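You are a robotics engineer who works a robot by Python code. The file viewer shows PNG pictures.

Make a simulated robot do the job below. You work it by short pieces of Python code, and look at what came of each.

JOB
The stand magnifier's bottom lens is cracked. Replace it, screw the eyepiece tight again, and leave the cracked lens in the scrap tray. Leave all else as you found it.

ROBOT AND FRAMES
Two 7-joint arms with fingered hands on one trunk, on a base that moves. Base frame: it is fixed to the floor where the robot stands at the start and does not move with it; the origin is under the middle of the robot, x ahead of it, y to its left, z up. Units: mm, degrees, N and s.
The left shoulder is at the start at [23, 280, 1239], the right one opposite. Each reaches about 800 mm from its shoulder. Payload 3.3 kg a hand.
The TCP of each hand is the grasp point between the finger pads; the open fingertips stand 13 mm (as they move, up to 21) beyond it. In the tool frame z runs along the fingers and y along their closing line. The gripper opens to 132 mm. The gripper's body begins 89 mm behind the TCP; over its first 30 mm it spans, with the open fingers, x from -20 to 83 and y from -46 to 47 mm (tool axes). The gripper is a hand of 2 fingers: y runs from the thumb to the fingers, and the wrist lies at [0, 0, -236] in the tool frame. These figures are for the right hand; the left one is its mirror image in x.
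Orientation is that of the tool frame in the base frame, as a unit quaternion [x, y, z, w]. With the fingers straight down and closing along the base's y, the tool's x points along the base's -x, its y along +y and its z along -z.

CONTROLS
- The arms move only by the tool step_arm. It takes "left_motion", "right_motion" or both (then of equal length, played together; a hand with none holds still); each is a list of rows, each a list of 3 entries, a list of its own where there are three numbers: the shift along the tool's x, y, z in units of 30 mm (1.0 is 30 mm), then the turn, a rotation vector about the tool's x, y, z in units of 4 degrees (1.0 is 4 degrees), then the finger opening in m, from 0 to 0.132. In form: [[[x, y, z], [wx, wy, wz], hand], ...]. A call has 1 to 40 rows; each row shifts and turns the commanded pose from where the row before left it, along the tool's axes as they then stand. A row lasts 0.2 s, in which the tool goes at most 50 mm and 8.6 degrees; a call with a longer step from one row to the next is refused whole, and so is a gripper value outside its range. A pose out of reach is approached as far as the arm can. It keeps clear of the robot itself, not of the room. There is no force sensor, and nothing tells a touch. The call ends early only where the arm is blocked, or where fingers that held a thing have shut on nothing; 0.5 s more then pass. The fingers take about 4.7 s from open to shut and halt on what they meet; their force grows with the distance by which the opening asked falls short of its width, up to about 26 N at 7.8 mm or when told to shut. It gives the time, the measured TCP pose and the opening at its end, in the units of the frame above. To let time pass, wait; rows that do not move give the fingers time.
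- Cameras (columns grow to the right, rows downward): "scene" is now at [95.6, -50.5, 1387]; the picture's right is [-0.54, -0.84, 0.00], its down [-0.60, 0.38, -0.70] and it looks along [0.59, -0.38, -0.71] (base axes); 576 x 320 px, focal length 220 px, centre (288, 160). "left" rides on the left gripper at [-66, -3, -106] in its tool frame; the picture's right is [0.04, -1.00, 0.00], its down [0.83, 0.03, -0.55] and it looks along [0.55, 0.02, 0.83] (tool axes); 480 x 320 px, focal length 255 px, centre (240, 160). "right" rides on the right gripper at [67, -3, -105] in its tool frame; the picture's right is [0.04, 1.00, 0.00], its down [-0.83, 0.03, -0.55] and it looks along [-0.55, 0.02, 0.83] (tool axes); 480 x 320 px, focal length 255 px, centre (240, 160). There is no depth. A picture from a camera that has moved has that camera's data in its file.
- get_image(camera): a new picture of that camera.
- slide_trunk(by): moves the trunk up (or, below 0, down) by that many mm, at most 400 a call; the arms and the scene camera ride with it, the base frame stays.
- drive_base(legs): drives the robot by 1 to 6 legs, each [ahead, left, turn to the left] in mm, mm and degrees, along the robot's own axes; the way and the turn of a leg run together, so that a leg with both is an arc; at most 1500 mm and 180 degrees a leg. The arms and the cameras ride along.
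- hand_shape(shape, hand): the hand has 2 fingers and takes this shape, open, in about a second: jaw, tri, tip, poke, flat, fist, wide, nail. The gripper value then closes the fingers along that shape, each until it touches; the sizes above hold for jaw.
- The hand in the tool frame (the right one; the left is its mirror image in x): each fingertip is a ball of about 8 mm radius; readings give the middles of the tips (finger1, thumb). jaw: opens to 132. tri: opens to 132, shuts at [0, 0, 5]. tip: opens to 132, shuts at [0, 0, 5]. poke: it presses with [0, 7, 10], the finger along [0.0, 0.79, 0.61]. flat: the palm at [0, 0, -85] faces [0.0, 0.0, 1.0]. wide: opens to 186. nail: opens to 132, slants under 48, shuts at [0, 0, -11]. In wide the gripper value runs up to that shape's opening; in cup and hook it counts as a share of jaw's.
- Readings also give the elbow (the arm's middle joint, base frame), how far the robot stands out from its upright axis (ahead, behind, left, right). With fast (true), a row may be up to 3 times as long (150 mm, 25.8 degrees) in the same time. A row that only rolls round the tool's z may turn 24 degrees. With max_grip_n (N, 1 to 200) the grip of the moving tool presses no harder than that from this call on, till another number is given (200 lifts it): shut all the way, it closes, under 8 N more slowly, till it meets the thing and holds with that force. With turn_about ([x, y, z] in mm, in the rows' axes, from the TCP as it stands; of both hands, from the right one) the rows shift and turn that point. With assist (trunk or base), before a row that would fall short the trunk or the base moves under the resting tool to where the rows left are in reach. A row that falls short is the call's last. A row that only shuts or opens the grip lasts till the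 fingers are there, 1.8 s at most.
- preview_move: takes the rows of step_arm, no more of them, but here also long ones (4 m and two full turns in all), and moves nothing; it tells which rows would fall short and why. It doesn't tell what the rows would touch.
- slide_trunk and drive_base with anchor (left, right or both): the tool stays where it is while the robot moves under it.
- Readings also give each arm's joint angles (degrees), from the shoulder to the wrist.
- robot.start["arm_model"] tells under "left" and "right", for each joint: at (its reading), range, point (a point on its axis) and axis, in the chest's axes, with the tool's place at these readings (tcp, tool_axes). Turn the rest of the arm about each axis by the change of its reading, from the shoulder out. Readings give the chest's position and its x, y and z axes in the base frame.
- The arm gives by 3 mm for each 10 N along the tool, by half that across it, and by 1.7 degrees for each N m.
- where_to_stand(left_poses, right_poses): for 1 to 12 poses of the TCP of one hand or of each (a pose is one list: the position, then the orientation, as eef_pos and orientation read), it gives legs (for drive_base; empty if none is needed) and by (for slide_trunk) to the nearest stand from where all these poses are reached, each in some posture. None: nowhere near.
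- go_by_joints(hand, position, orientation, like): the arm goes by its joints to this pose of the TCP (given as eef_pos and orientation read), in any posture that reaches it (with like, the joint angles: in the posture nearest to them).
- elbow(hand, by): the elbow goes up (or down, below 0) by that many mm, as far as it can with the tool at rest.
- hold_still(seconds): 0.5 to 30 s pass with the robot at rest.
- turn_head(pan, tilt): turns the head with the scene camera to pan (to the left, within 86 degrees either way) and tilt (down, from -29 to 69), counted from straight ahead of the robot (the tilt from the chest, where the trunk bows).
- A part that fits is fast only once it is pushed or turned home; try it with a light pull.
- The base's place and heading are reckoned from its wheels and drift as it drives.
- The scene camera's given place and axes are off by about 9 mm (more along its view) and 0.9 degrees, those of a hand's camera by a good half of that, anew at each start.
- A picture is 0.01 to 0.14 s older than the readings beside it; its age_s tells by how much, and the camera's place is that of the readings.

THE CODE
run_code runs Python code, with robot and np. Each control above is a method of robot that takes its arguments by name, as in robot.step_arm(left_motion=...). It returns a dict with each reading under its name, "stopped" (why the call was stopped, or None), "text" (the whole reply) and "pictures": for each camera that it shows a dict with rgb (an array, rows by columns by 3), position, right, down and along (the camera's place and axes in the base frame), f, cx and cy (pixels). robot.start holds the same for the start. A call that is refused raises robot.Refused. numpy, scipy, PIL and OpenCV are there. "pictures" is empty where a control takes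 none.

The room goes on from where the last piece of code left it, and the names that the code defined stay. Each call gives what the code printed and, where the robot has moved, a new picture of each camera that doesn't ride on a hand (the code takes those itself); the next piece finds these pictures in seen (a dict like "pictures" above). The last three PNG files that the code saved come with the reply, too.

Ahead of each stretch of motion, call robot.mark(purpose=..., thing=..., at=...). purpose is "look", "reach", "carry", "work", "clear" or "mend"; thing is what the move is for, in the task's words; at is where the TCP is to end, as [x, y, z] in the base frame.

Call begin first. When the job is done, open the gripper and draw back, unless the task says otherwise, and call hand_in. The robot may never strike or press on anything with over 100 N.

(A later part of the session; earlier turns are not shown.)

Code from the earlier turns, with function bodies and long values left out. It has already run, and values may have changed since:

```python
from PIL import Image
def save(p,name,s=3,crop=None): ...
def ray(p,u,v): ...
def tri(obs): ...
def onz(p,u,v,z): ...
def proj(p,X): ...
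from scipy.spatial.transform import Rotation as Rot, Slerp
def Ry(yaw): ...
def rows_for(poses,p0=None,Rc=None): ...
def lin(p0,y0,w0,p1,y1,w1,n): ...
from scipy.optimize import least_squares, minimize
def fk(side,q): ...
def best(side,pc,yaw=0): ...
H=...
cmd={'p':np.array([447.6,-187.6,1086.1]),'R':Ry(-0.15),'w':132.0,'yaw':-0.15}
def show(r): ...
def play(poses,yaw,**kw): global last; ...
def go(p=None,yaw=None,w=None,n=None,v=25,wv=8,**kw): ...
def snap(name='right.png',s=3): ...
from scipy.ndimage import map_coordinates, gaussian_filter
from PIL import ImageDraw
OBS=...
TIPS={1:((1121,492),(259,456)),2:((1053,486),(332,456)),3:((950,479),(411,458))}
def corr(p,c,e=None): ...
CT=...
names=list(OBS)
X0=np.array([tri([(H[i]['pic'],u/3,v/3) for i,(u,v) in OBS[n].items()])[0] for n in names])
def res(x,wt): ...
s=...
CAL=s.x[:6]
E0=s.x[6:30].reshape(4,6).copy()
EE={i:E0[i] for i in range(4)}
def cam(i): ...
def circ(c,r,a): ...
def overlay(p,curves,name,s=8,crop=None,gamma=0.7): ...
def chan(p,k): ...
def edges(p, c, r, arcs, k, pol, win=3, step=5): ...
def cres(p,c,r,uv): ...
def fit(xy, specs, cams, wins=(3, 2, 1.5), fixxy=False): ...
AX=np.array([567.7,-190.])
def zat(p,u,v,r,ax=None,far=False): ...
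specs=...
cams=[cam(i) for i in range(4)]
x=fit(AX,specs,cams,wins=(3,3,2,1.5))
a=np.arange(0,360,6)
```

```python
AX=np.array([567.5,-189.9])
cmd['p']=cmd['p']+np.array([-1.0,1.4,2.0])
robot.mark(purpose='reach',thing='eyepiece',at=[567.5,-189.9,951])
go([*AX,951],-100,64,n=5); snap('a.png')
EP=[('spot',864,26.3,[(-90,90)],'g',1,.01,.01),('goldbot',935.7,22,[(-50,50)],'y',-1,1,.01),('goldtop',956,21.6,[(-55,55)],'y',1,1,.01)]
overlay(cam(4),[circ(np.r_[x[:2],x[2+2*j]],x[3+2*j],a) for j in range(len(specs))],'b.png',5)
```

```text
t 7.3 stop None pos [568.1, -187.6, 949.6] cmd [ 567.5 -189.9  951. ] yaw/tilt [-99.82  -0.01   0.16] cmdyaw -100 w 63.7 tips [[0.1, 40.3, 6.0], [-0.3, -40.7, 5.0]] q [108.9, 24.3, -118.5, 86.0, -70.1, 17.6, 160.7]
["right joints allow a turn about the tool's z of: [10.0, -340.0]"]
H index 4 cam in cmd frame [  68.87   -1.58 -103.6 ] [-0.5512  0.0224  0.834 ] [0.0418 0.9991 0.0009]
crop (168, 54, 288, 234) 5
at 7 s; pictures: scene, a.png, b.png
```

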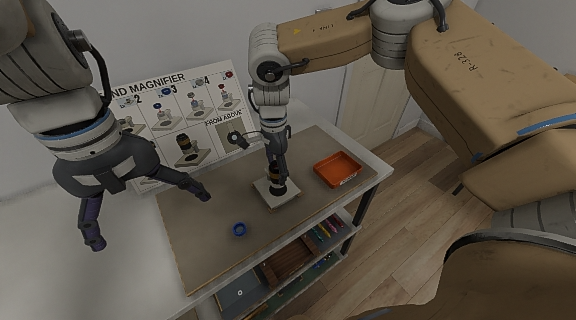

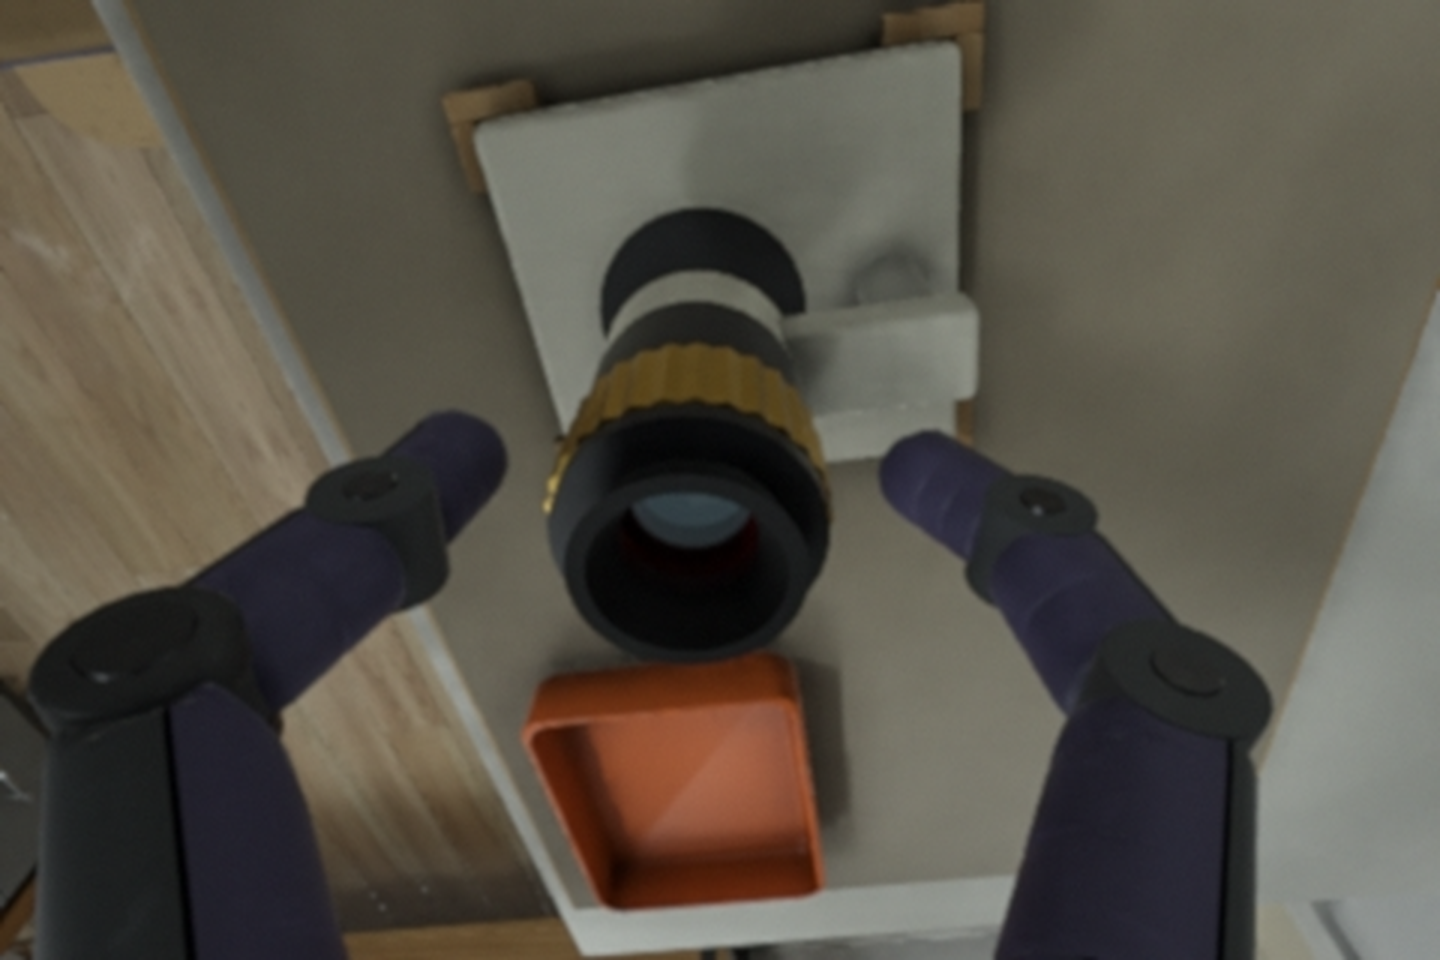

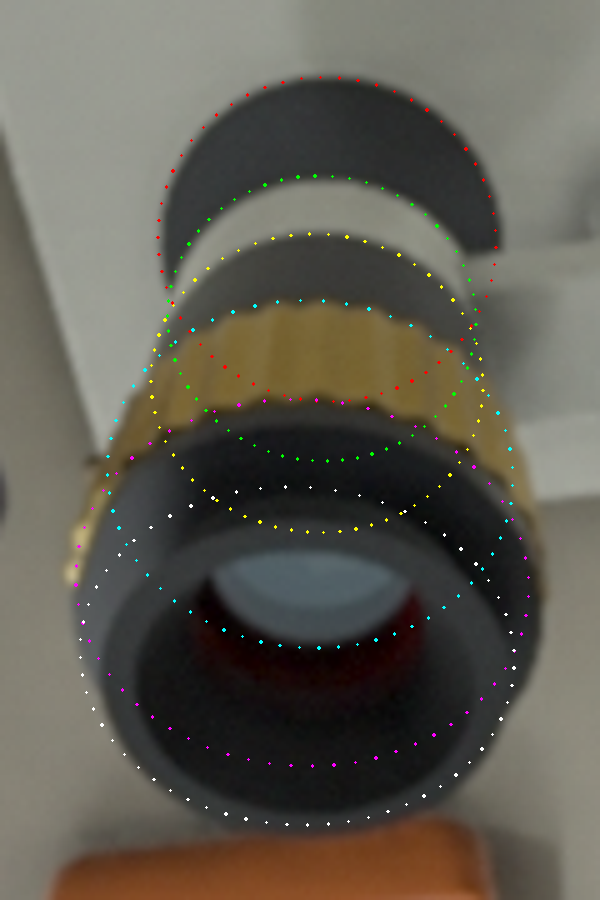

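```python
def tcam(i):
    h=H[i];c=corr(CT,CAL);q=dict(h['pic']);R=h['cR']
    q.update(position=h['cp']+R.apply(c['position']),right=R.apply(c['right']),down=R.apply(c['down']),along=R.apply(c['along']));return q
specs=[('spot',864,26.3,[(-80,80)],'g',1,2,.1),('holderbot',893,21.1,[(-55,55)],'g',-1,1,.3),('epbot',912.8,20.6,[(-55,55)],'g',1,1,.3),
('goldbot',935.7,22,[(-50,50)],'y',-1,1,.5),('goldtop',956,21.8,[(-55,55)],'y',1,1,.5),('top',971,17.3,[(125,235)],'g',1,3,3),('sh',962,21.2,[(75,100),(-100,-80)],'g',1,3,3)]
x=fit(AX,specs,[cam(i) for i in range(5)],wins=(3,3,2))
sp2=[(s_[0],x[2+2*j],x[3+2*j],*s_[3:6],.01,.01) for j,s_ in enumerate(specs)]
for i in range(5): fit(AX,sp2,[cam(i)])
y=fit(AX,sp2,[tcam(4)],wins=(5,4,3,2))
overlay(tcam(4),[circ(np.r_[y[:2],y[2+2*j]],y[3+2*j],a) for j in range(len(specs))],'b.png',5)
print(np.round(proj(corr(CT,CAL),H[4]['tips'])*3))
```

```text
xy [ 567.75 -190.2 ] rms px 0.38 [('spot', 864.1, 26.59, 165), ('holderbot', 892.8, 21.14, 115), ('epbot', 912.9, 20.92, 115), ('goldbot', 935.7, 22.29, 105), ('goldtop', 956.3, 22.0, 115), ('top', 967.1, 18.64, 98), ('sh', 960.5, 21.51, 55)]
xy [ 567.75 -190.07] rms px 0.2 [('spot', 864.1, 26.59, 33), ('holderbot', 892.8, 21.14, 23), ('epbot', 912.9, 20.92, 23), ('goldbot', 935.7, 22.29, 21), ('goldtop', 956.3, 22.0, 23), ('top', 967.1, 18.63, 23), ('sh', 960.5, 21.51, 11)]
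xy [ 567.78 -190.29] rms px 0.17 [('spot', 864.1, 26.59, 33), ('holderbot', 892.8, 21.14, 23), ('epbot', 912.9, 20.92, 23), ('goldbot', 935.7, 22.29, 21), ('goldtop', 956.3, 22.0, 23), ('top', 967.1, 18.63, 23), ('sh', 960.5, 21.51, 11)]
xy [ 567.69 -189.86] rms px 0.21 [('spot', 864.1, 26.59, 33), ('holderbot', 892.8, 21.14, 23), ('epbot', 912.9, 20.92, 23), ('goldbot', 935.7, 22.29, 21), ('goldtop', 956.3, 22.0, 23), ('top', 967.1, 18.63, 23), ('sh', 960.5, 21.51, 11)]
xy [ 567.48 -190.22] rms px 0.24 [('spot', 864.1, 26.59, 33), ('holderbot', 892.8, 21.14, 23), ('epbot', 912.9, 20.92, 23), ('goldbot', 935.7, 22.29, 21), ('goldtop', 956.3, 22.0, 23), ('top', 967.1, 18.64, 23), ('sh', 960.5, 21.51, 11)]
xy [ 568.13 -190.34] rms px 0.39 [('spot', 864.1, 26.59, 33), ('holderbot', 892.8, 21.13, 23), ('epbot', 912.9, 20.93, 23), ('goldbot', 935.7, 22.29, 21), ('goldtop', 956.3, 22.01, 23), ('top', 967.1, 18.64, 1), ('sh', 960.5, 21.51, 11)]
xy [ 566.34 -192.65] rms px 0.65 [('spot', 864.1, 26.6, 33), ('holderbot', 892.8, 21.13, 23), ('epbot', 912.9, 20.92, 23), ('goldbot', 935.7, 22.28, 21), ('goldtop', 956.3, 22.0, 23), ('top', 967.1, 18.62, 15), ('sh', 960.5, 21.52, 11)]
crop (168, 54, 290, 232) 5
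[[930. 478.]
 [458. 464.]]
at 7 s; pictures: b.png
```

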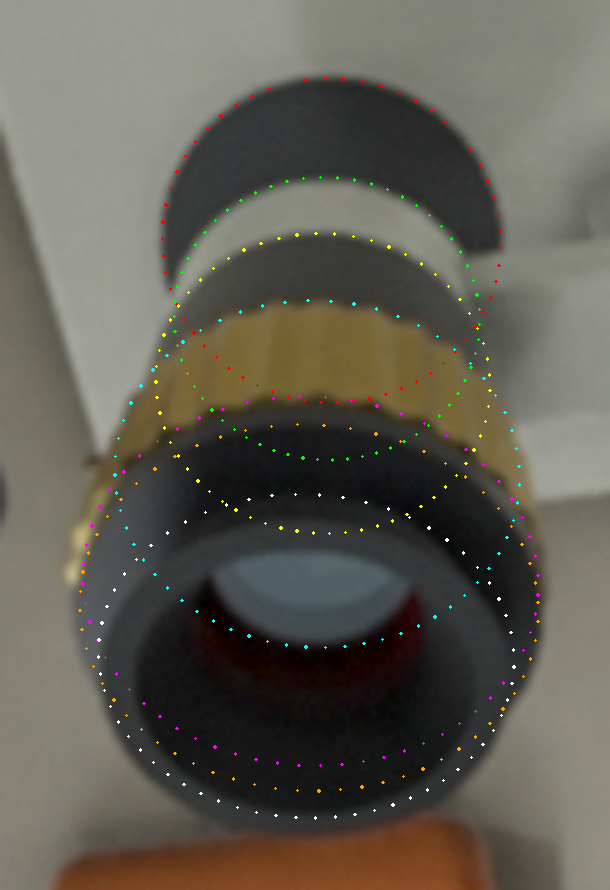

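```python
AX=np.array([567.8,-190.2])
def meas(i=-1):
    h=H[i];return 0.5*(h['p']+h['pic']['position']-Rot.from_quat(h['q']).apply(CT['position']))
cmd['p']=meas(); print(cmd['p'])
go([*AX,950.3],None,51,n=3); snap('a.png'); print(meas())
specs[5]=('top',971,17.3,[(125,160),(200,235)],'g',1,3,3)
fit(AX,sp2[:5],[cam(5)]);y=fit(AX,sp2[:5],[tcam(5)])
overlay(tcam(5),[circ(np.r_[AX,y[2+2*j]],y[3+2*j],a) for j in range(5)],'b.png',5,crop=(130,50,330,240))
```

```text
[ 568.79619986 -187.71863139  949.50572231]
t 8.5 stop None pos [566.0, -190.2, 950.1] cmd [ 567.8 -190.2  950.3] yaw/tilt [-99.9   -0.01   0.16] cmdyaw -100 w 52.0 tips [[0.0, 32.8, 4.8], [0.3, -34.5, 4.8]] q [109.2, 25.0, -118.4, 86.9, -70.3, 17.5, 160.6]
["right joints allow a turn about the tool's z of: [10.0, -340.0]"]
H index 5 cam in cmd frame [  64.21   -4.42 -105.7 ] [-0.5516  0.0231  0.8338] [0.0437 0.999  0.0012]
[ 566.0455467  -191.21205116  950.4556647 ]
xy [ 566.64 -192.19] rms px 0.33 [('spot', 864.1, 26.6, 33), ('holderbot', 892.8, 21.13, 23), ('epbot', 912.9, 20.92, 23), ('goldbot', 935.7, 22.29, 21), ('goldtop', 956.3, 22.01, 23)]
xy [ 568.53 -189.66] rms px 0.34 [('spot', 864.1, 26.59, 33), ('holderbot', 892.8, 21.13, 23), ('epbot', 912.9, 20.92, 23), ('goldbot', 935.7, 22.29, 21), ('goldtop', 956.3, 22.01, 23)]
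crop (130, 50, 330, 240) 5
at 9 s; pictures: scene, a.png, b.png
```

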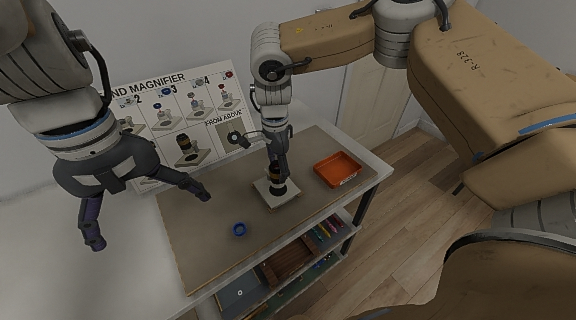

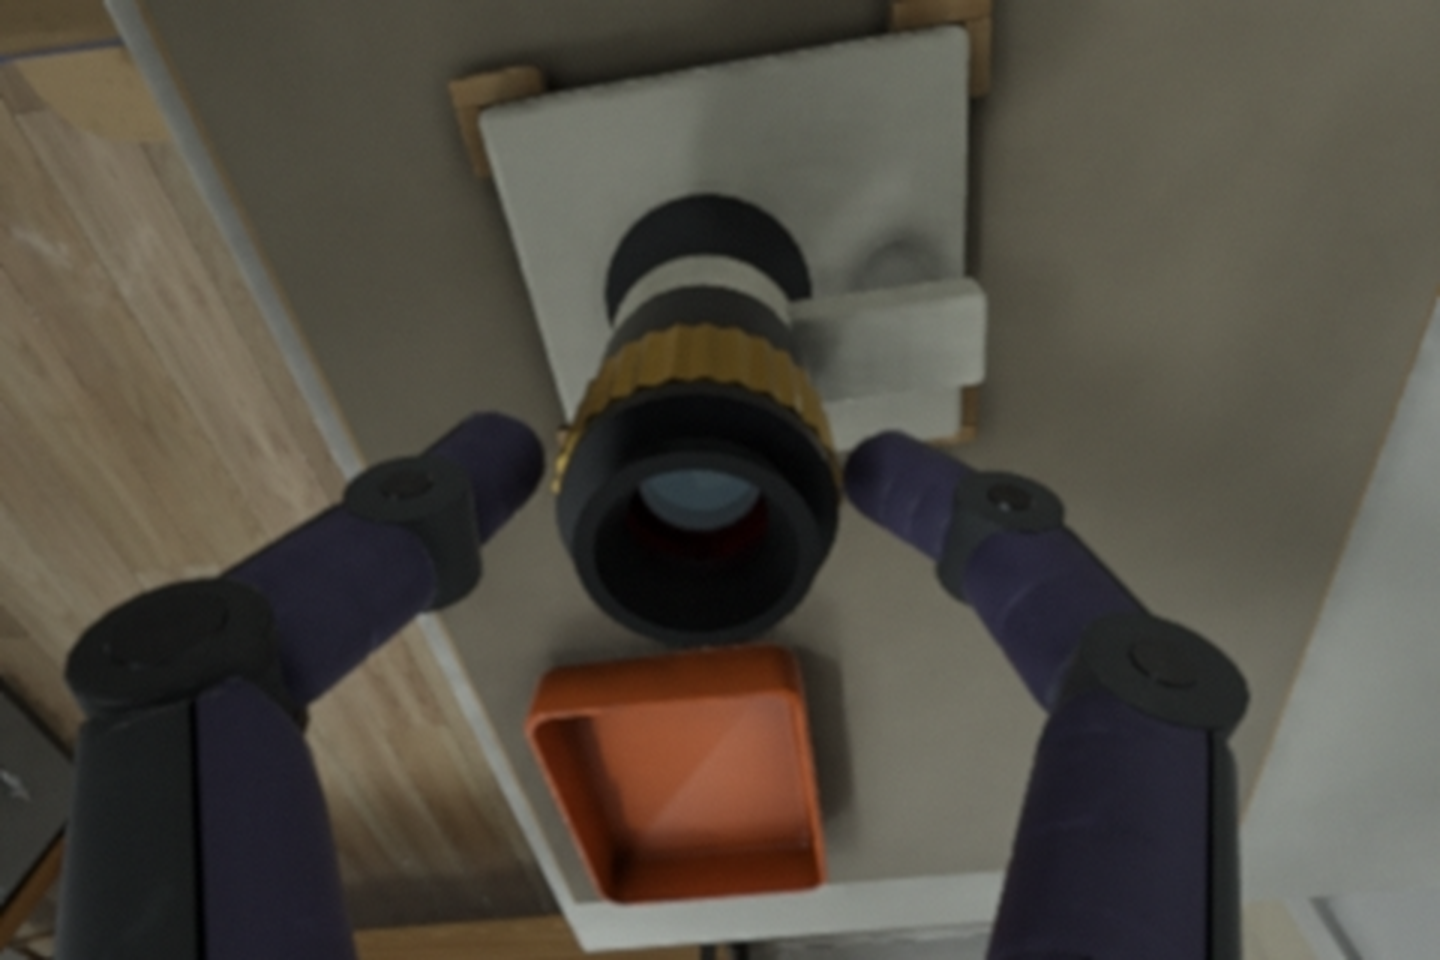

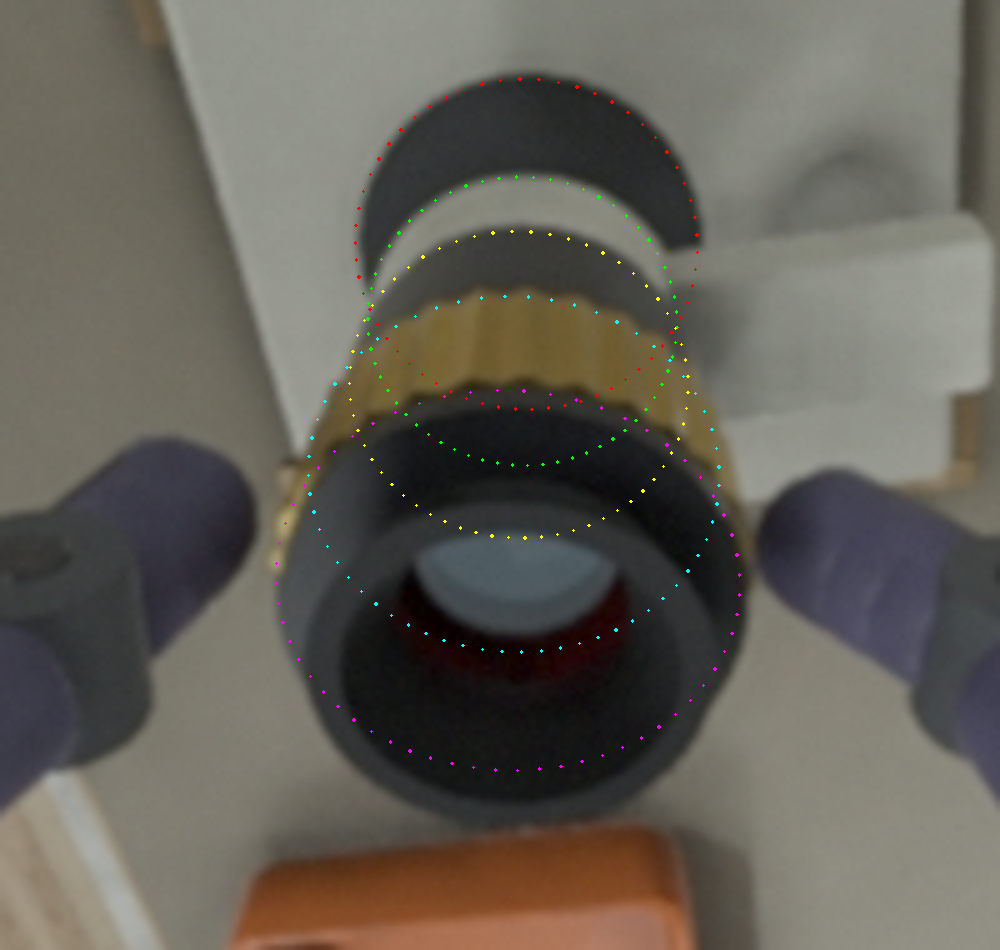

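```python
cmd['p']=cmd['p']-np.array([0.7,0.4,0])
go([*AX,950.3],None,0,n=1)
go(None,None,0,n=1); snap('a.png')
robot.mark(purpose='work',thing='eyepiece (unscrew)',at=[*AX,953])
go([*AX,950.9],-10,0,n=7); snap('b.png')
```

```text
t 9.8 stop None pos [566.3, -190.5, 950.0] cmd [ 567.8 -190.2  950.3] yaw/tilt [-99.82  -0.09   0.07] cmdyaw -100 w 40.5 tips [[0.1, 27.7, 5.7], [-0.4, -28.4, 3.7]] q [109.2, 25.0, -118.5, 86.7, -70.3, 17.5, 160.4]
["right joints allow a turn about the tool's z of: [10.0, -340.0]"]
t 10.1 stop None pos [566.3, -190.5, 950.1] cmd [ 567.8 -190.2  950.3] yaw/tilt [-99.82  -0.09   0.07] cmdyaw -100 w 40.5 tips [[0.1, 27.7, 5.7], [-0.4, -28.4, 3.7]] q [109.2, 25.0, -118.5, 86.7, -70.3, 17.5, 160.4]
["right joints allow a turn about the tool's z of: [10.0, -340.0]"]
H index 6 cam in cmd frame [  63.95   -4.17 -105.7 ] [-0.5515  0.0244  0.8338] [0.0455 0.999  0.0008]
t 12.0 stop None pos [567.6, -192.7, 950.4] cmd [ 567.8 -190.2  950.9] yaw/tilt [-9.87  0.07  0.47] cmdyaw -10 w 40.2 tips [[0.1, 27.7, 5.7], [0.0, -27.5, 3.9]] q [113.7, 22.9, -127.2, 88.2, -62.3, 21.8, 73.8]
["right joints allow a turn about the tool's z of: [100.0, -250.0]"]
H index 7 cam in cmd frame [  66.11   -4.55 -105.7 ] [-0.5492  0.0295  0.8351] [ 0.0438  0.999  -0.0066]
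at 12 s; pictures: scene, a.png, b.png
```

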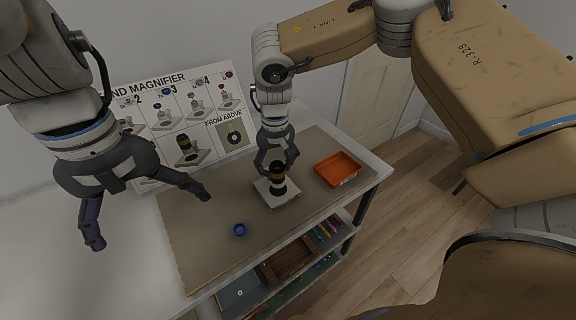

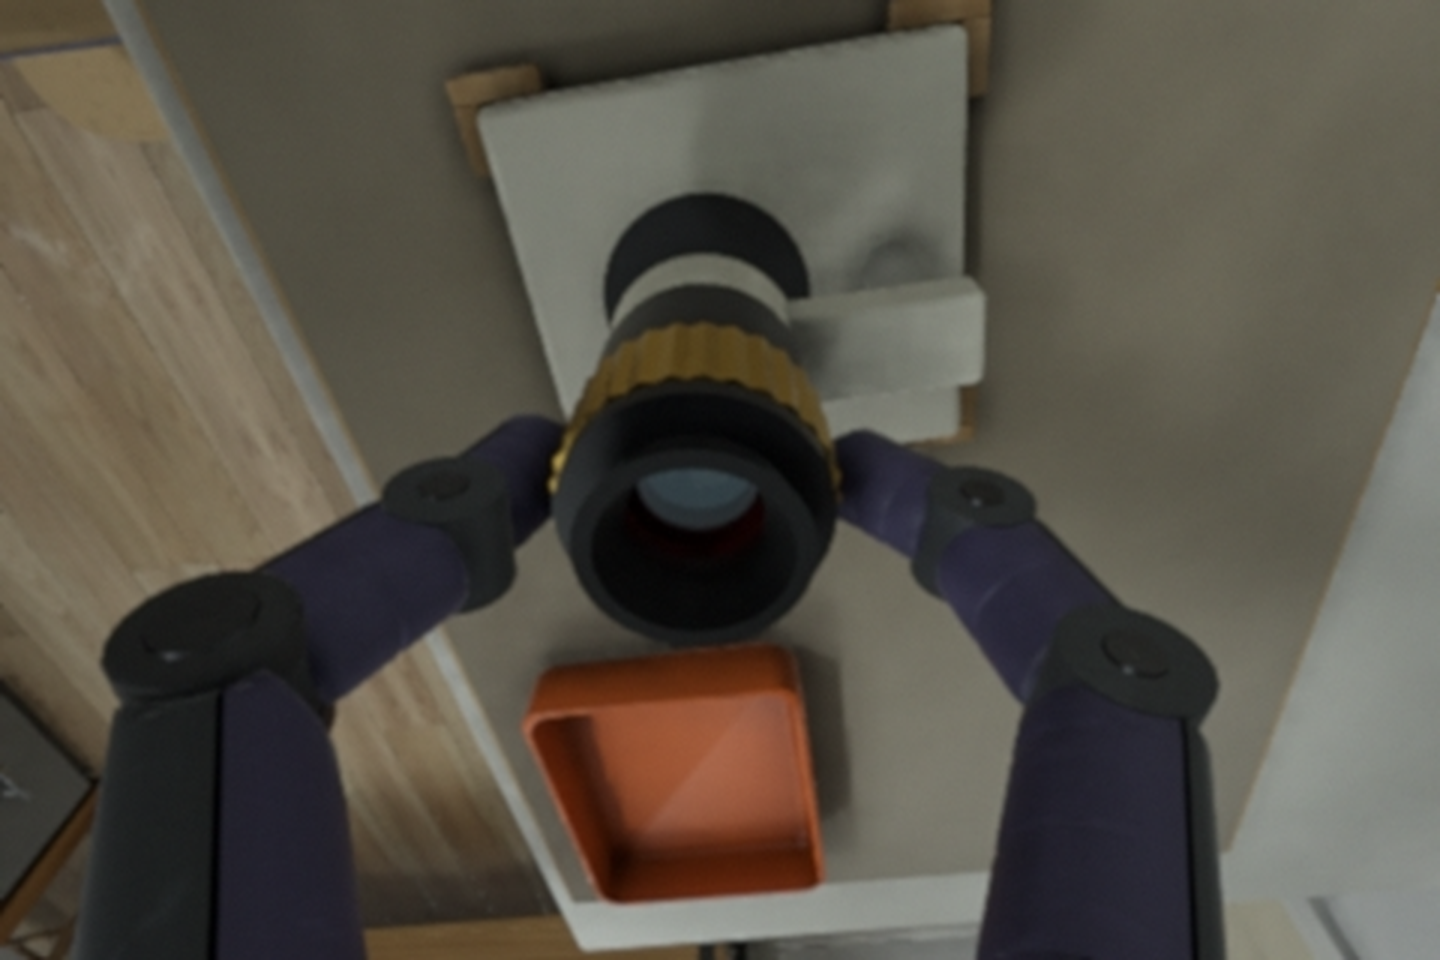

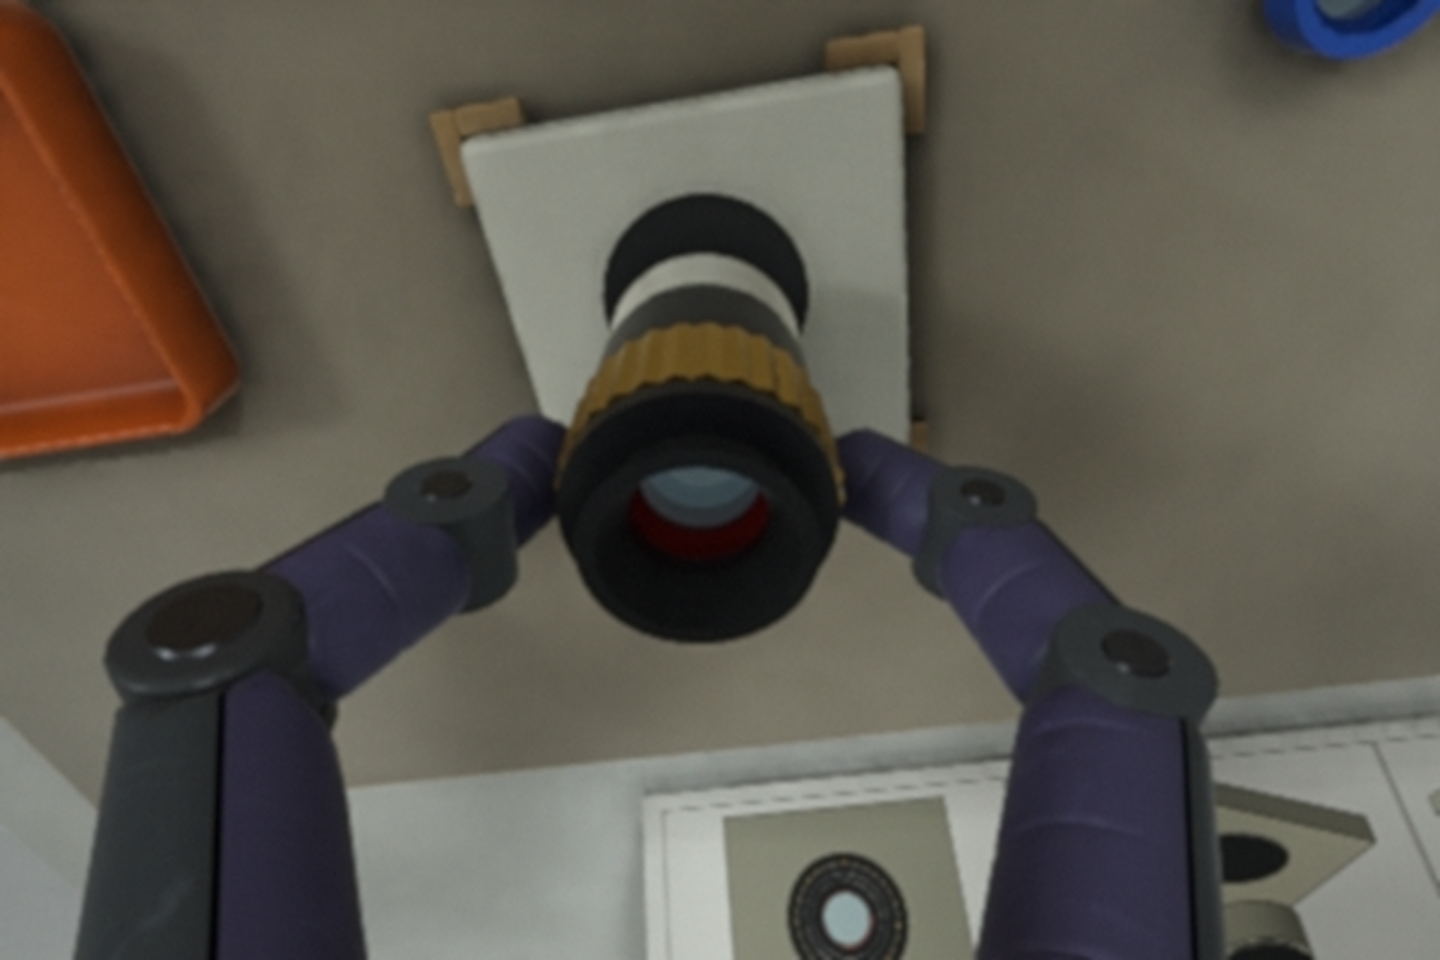

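```python
def prof(i):
    p=H[i]['pic'];g=chan(p,'g');yy=chan(p,'y')
    out=[]
    for im,v0,pol in [(g,64.5,-1),(g,84.5,1),(g,94.5,-1),(yy,108,1),(yy,126,-1),(g,213.5,1)]:
        col=im[:,229:239].mean(1);vs=np.arange(v0-5,v0+5,.02);v=map_coordinates(col,[vs-.5],order=3);d=np.gradient(v)*pol;w=np.clip(d-.5*d.max(),0,None);out.append(round(float((w*vs).sum()/w.sum()),2))
    return out
go([*AX,951.7],103,0,n=7); snap('a.png')
for i in range(5,len(H)): print(i,prof(i))
def strip(idx,crop,s,name):
    ims=[Image.fromarray((255*(H[i]['pic']['rgb']/255.)**.7).astype(np.uint8)).crop(crop) for i in idx]
    im=Image.fromarray(np.hstack([np.array(m) for m in ims]));im.resize((im.width*s,im.height*s),Image.BICUBIC).save(name)
strip([6,7,8],(190,55,280,200),6,'b.png')
```

```text
t 13.8 stop None pos [567.3, -189.7, 950.8] cmd [ 567.8 -190.2  951.7] yaw/tilt [103.33  -0.12   0.34] cmdyaw 103 w 40.0 tips [[0.1, 27.7, 5.7], [0.0, -27.5, 3.9]] q [113.2, 23.3, -126.0, 88.5, -63.3, 20.9, -39.5]
["right joints allow a turn about the tool's z of: [220.0, -140.0]"]
H index 8 cam in cmd frame [  66.49   -2.61 -104.1 ] [-0.5574  0.0235  0.83  ] [0.0458 0.999  0.0024]
5 [64.76, 85.33, 95.24, 108.52, 126.59, 213.28]
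6 [64.51, 84.73, 94.67, 108.05, 126.08, 213.08]
7 [64.64, 84.65, 94.73, 107.91, 125.88, 214.42]
8 [63.93, 84.38, 94.52, 108.34, 126.68, 214.81]
at 14 s; pictures: scene, a.png, b.png
```

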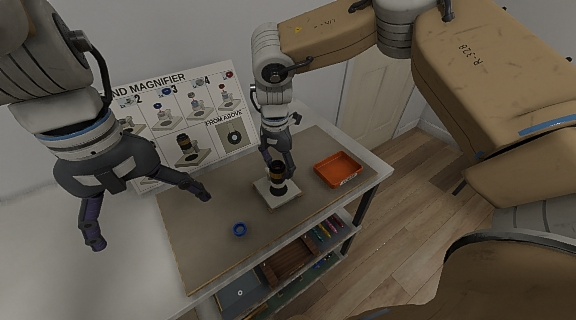

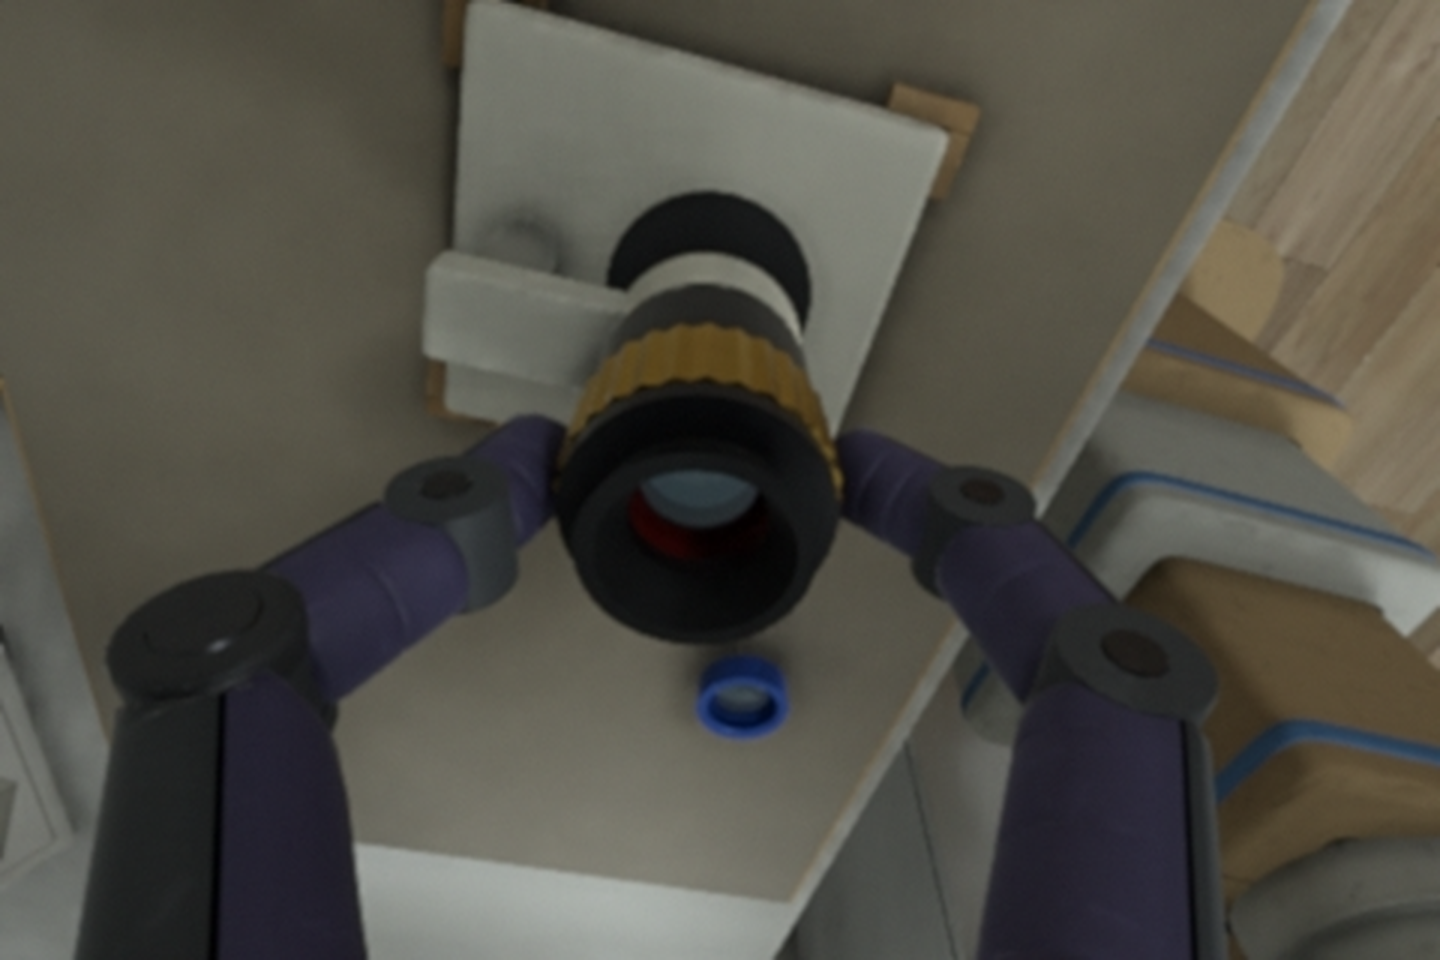

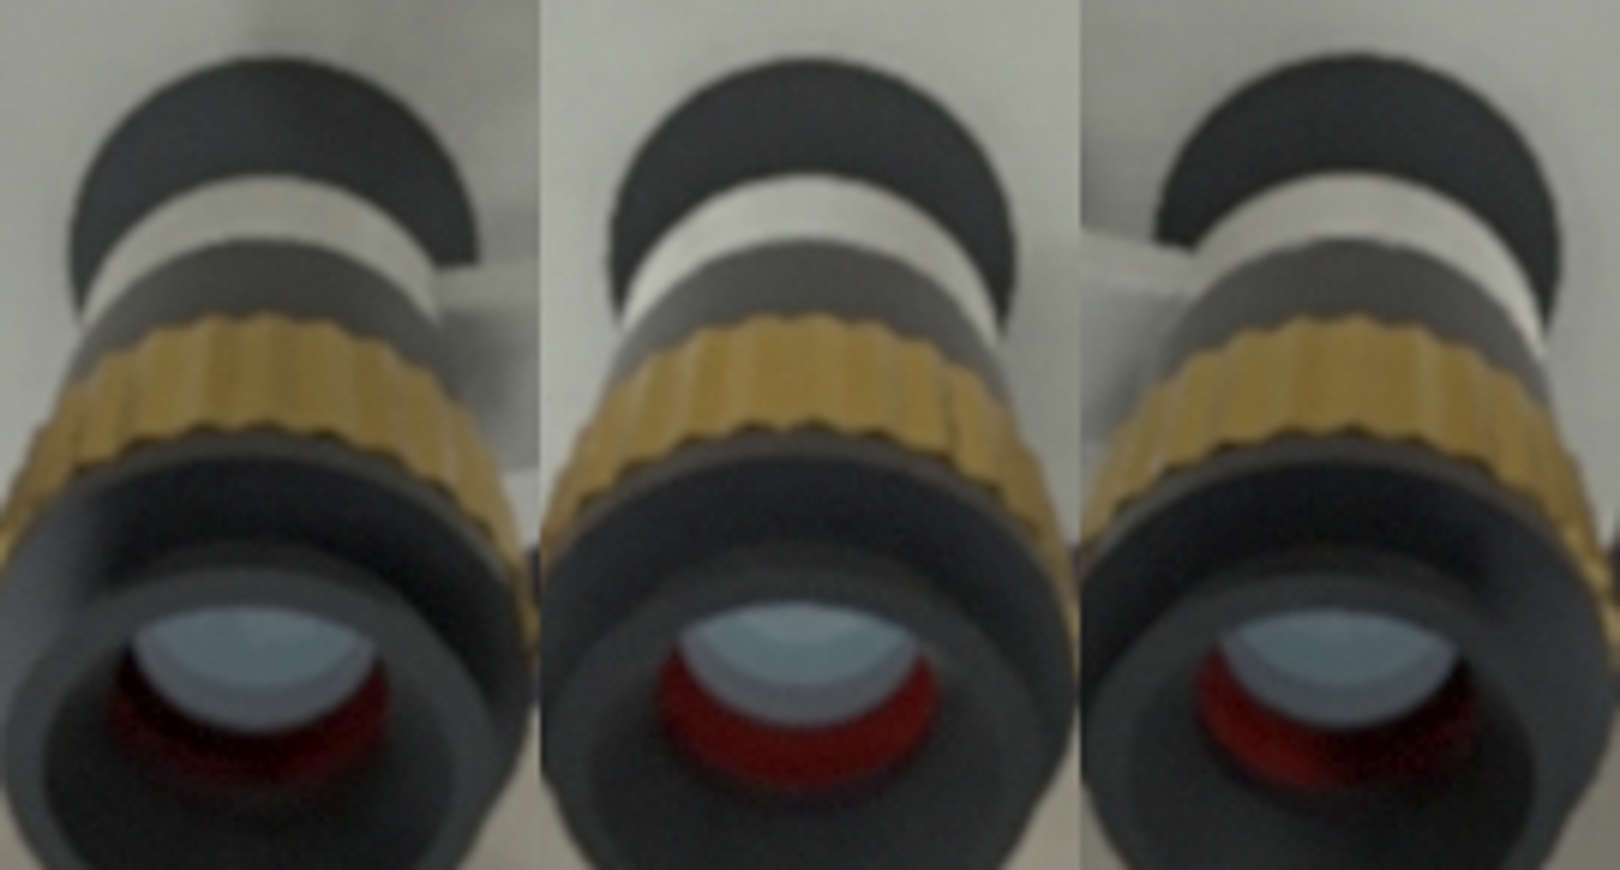

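```python
go([*AX,952.5],230,0,n=8); snap('a.png')
go([*AX,955],230,0,n=2); snap('c.png')
for i in range(5,len(H)): print(i,prof(i))
strip([6,9,10],(190,55,280,200),6,'b.png')
```

```text
t 15.8 stop None pos [566.0, -190.6, 951.7] cmd [ 567.8 -190.2  952.5] yaw/tilt [-129.84    0.36   -0.04] cmdyaw 230 w 39.6 tips [[0.1, 27.7, 5.7], [0.0, -28.4, 3.9]] q [116.4, 20.5, -133.0, 89.2, -57.0, 24.3, -163.6]
["right joints allow a turn about the tool's z of: [340.0, -10.0]"]
H index 9 cam in cmd frame [  66.73   -3.39 -104.5 ] [-0.5575  0.0217  0.83  ] [0.0442 0.999  0.0036]
t 16.3 stop None pos [566.1, -190.9, 952.2] cmd [ 567.8 -190.2  955. ] yaw/tilt [-129.69    0.41   -0.19] cmdyaw 230 w 39.7 tips [[0.1, 27.7, 5.7], [0.4, -27.3, 4.4]] q [116.6, 20.7, -133.0, 89.4, -57.0, 24.3, -163.6]
["right joints allow a turn about the tool's z of: [340.0, -10.0]"]
H index 10 cam in cmd frame [  66.5   -3.2 -102.5] [-0.557   0.022   0.8303] [0.0456 0.9989 0.0042]
5 [64.76, 85.33, 95.24, 108.52, 126.59, 213.28]
6 [64.51, 84.73, 94.67, 108.05, 126.08, 213.08]
7 [64.64, 84.65, 94.73, 107.91, 125.88, 214.42]
8 [63.93, 84.38, 94.52, 108.34, 126.68, 214.81]
9 [63.58, 83.87, 93.99, 108.07, 126.49, 214.59]
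10 [63.34, 83.51, 93.48, 107.33, 125.71, 213.69]
at 16 s; pictures: scene, a.png, c.png, b.png
```

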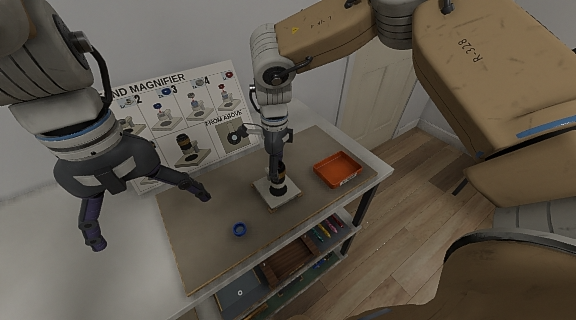

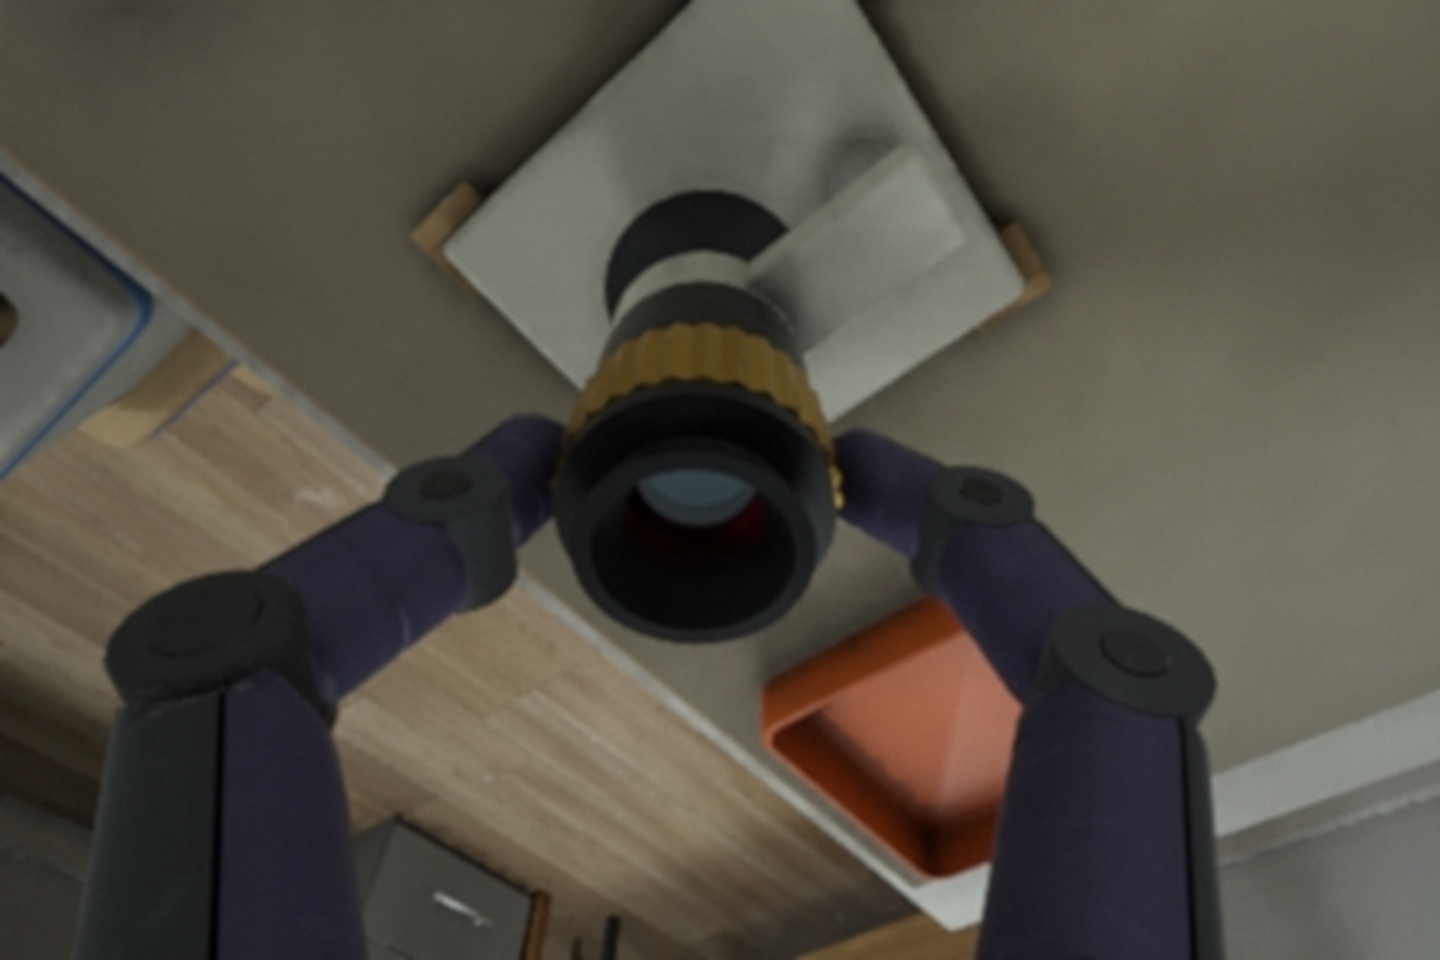

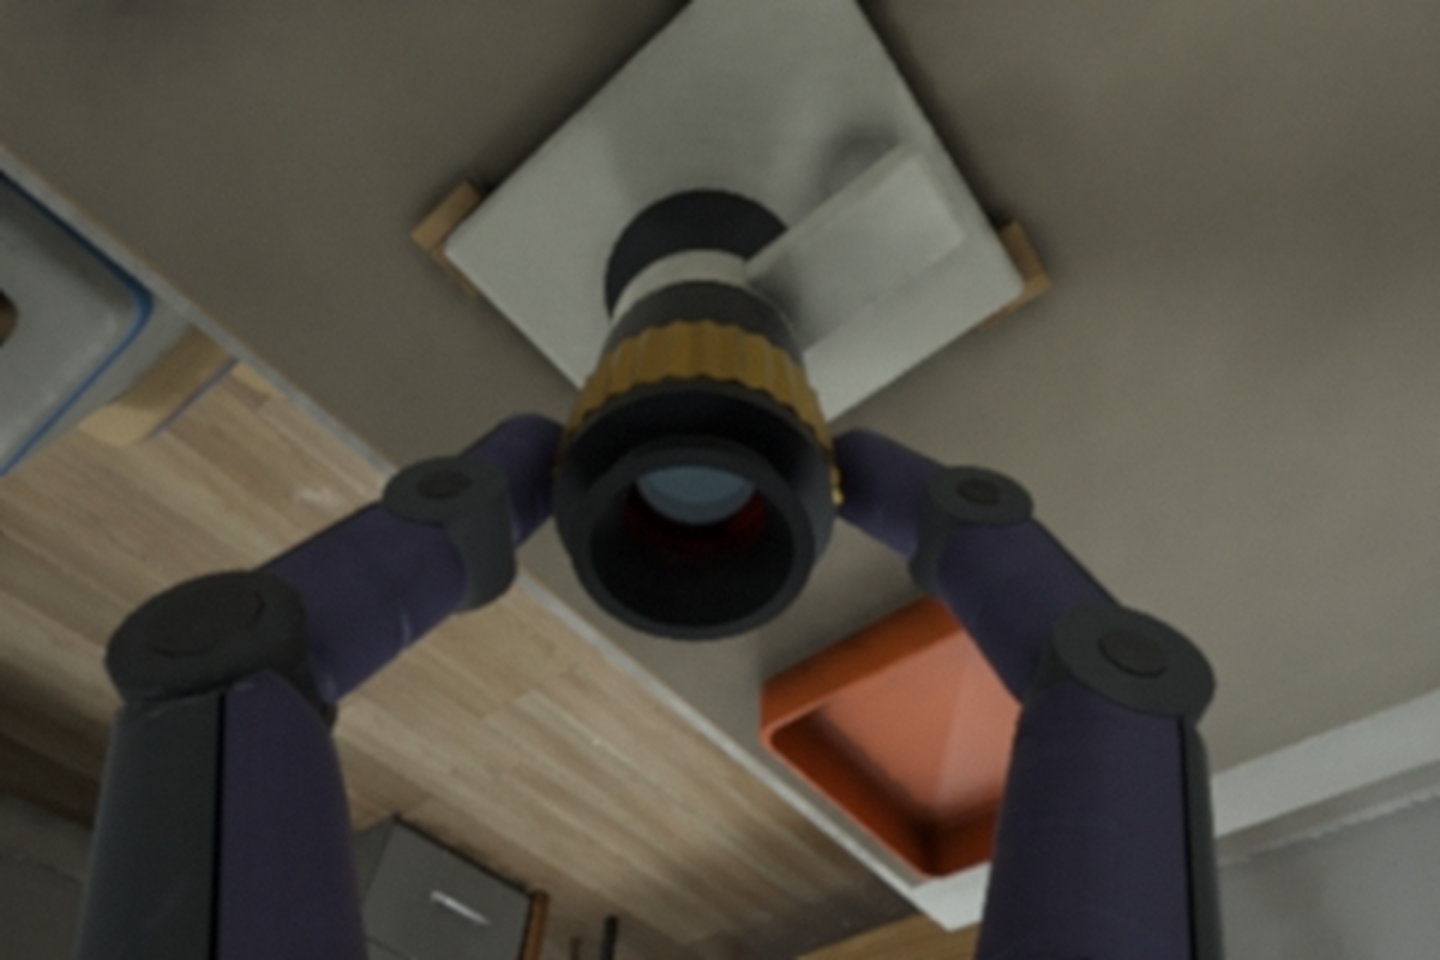

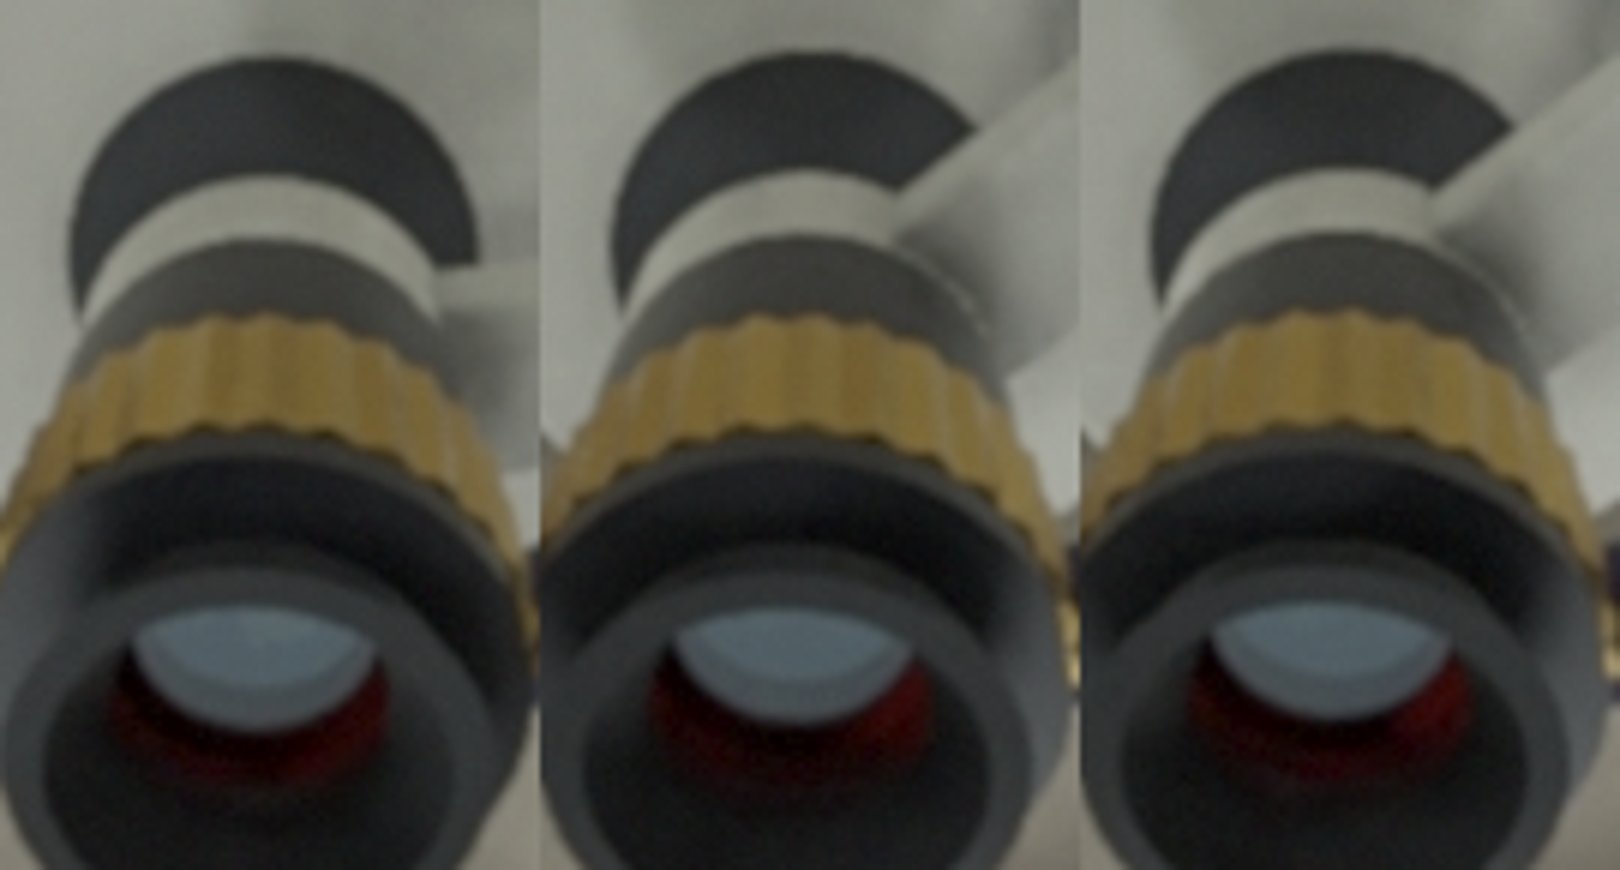

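```python
robot.mark(purpose='work',thing='eyepiece (unscrew, new grip)',at=[*AX,952])
p1=np.array([*AX,952.])
ps=lin(cmd['p'],230,54,p1,230,54,3)+lin(p1,230,54,p1,-100,54,15)
play(ps,-100); snap('a.png'); print(meas())
for i in [5,6,9,len(H)-1]: print(i,prof(i))
fit(AX,sp2[:3],[tcam(len(H)-1)])
for i in range(6,10): fit(AX,sp2[:3],[tcam(i)])
```

```text
t 20.3 stop None pos [566.6, -191.5, 952.1] cmd [ 567.8 -190.2  952. ] yaw/tilt [-100.3     0.07    0.09] cmdyaw -100 w 54.3 tips [[-0.2, 35.8, 5.1], [0.2, -35.7, 4.2]] q [106.4, 25.9, -113.1, 85.2, -75.0, 15.2, 158.6]
["right joints allow a turn about the tool's z of: [10.0, -340.0]"]
H index 11 cam in cmd frame [  65.7    -3.46 -106.1 ] [-0.5521  0.0173  0.8337] [0.037  0.9994 0.0038]
[ 566.63605155 -191.24927861  952.55501396]
5 [64.76, 85.33, 95.24, 108.52, 126.59, 213.28]
6 [64.51, 84.73, 94.67, 108.05, 126.08, 213.08]
9 [63.58, 83.87, 93.99, 108.07, 126.49, 214.59]
11 [63.55, 83.53, 93.39, 106.97, 124.82, 212.46]
xy [ 567.96 -189.11] rms px 0.3 [('spot', 864.1, 26.59, 33), ('holderbot', 892.8, 21.13, 23), ('epbot', 912.9, 20.93, 23)]
xy [ 568.16 -189.4 ] rms px 0.28 [('spot', 864.1, 26.59, 33), ('holderbot', 892.8, 21.13, 23), ('epbot', 912.9, 20.93, 23)]
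xy [ 567.23 -189.91] rms px 0.27 [('spot', 864.1, 26.59, 33), ('holderbot', 892.8, 21.14, 23), ('epbot', 912.9, 20.93, 23)]
xy [ 567.36 -190.95] rms px 0.34 [('spot', 864.1, 26.6, 33), ('holderbot', 892.8, 21.14, 23), ('epbot', 912.9, 20.92, 23)]
xy [ 568.29 -189.79] rms px 0.46 [('spot', 864.1, 26.6, 27), ('holderbot', 892.8, 21.14, 17), ('epbot', 912.9, 20.92, 23)]
at 20 s; pictures: scene, a.png
```

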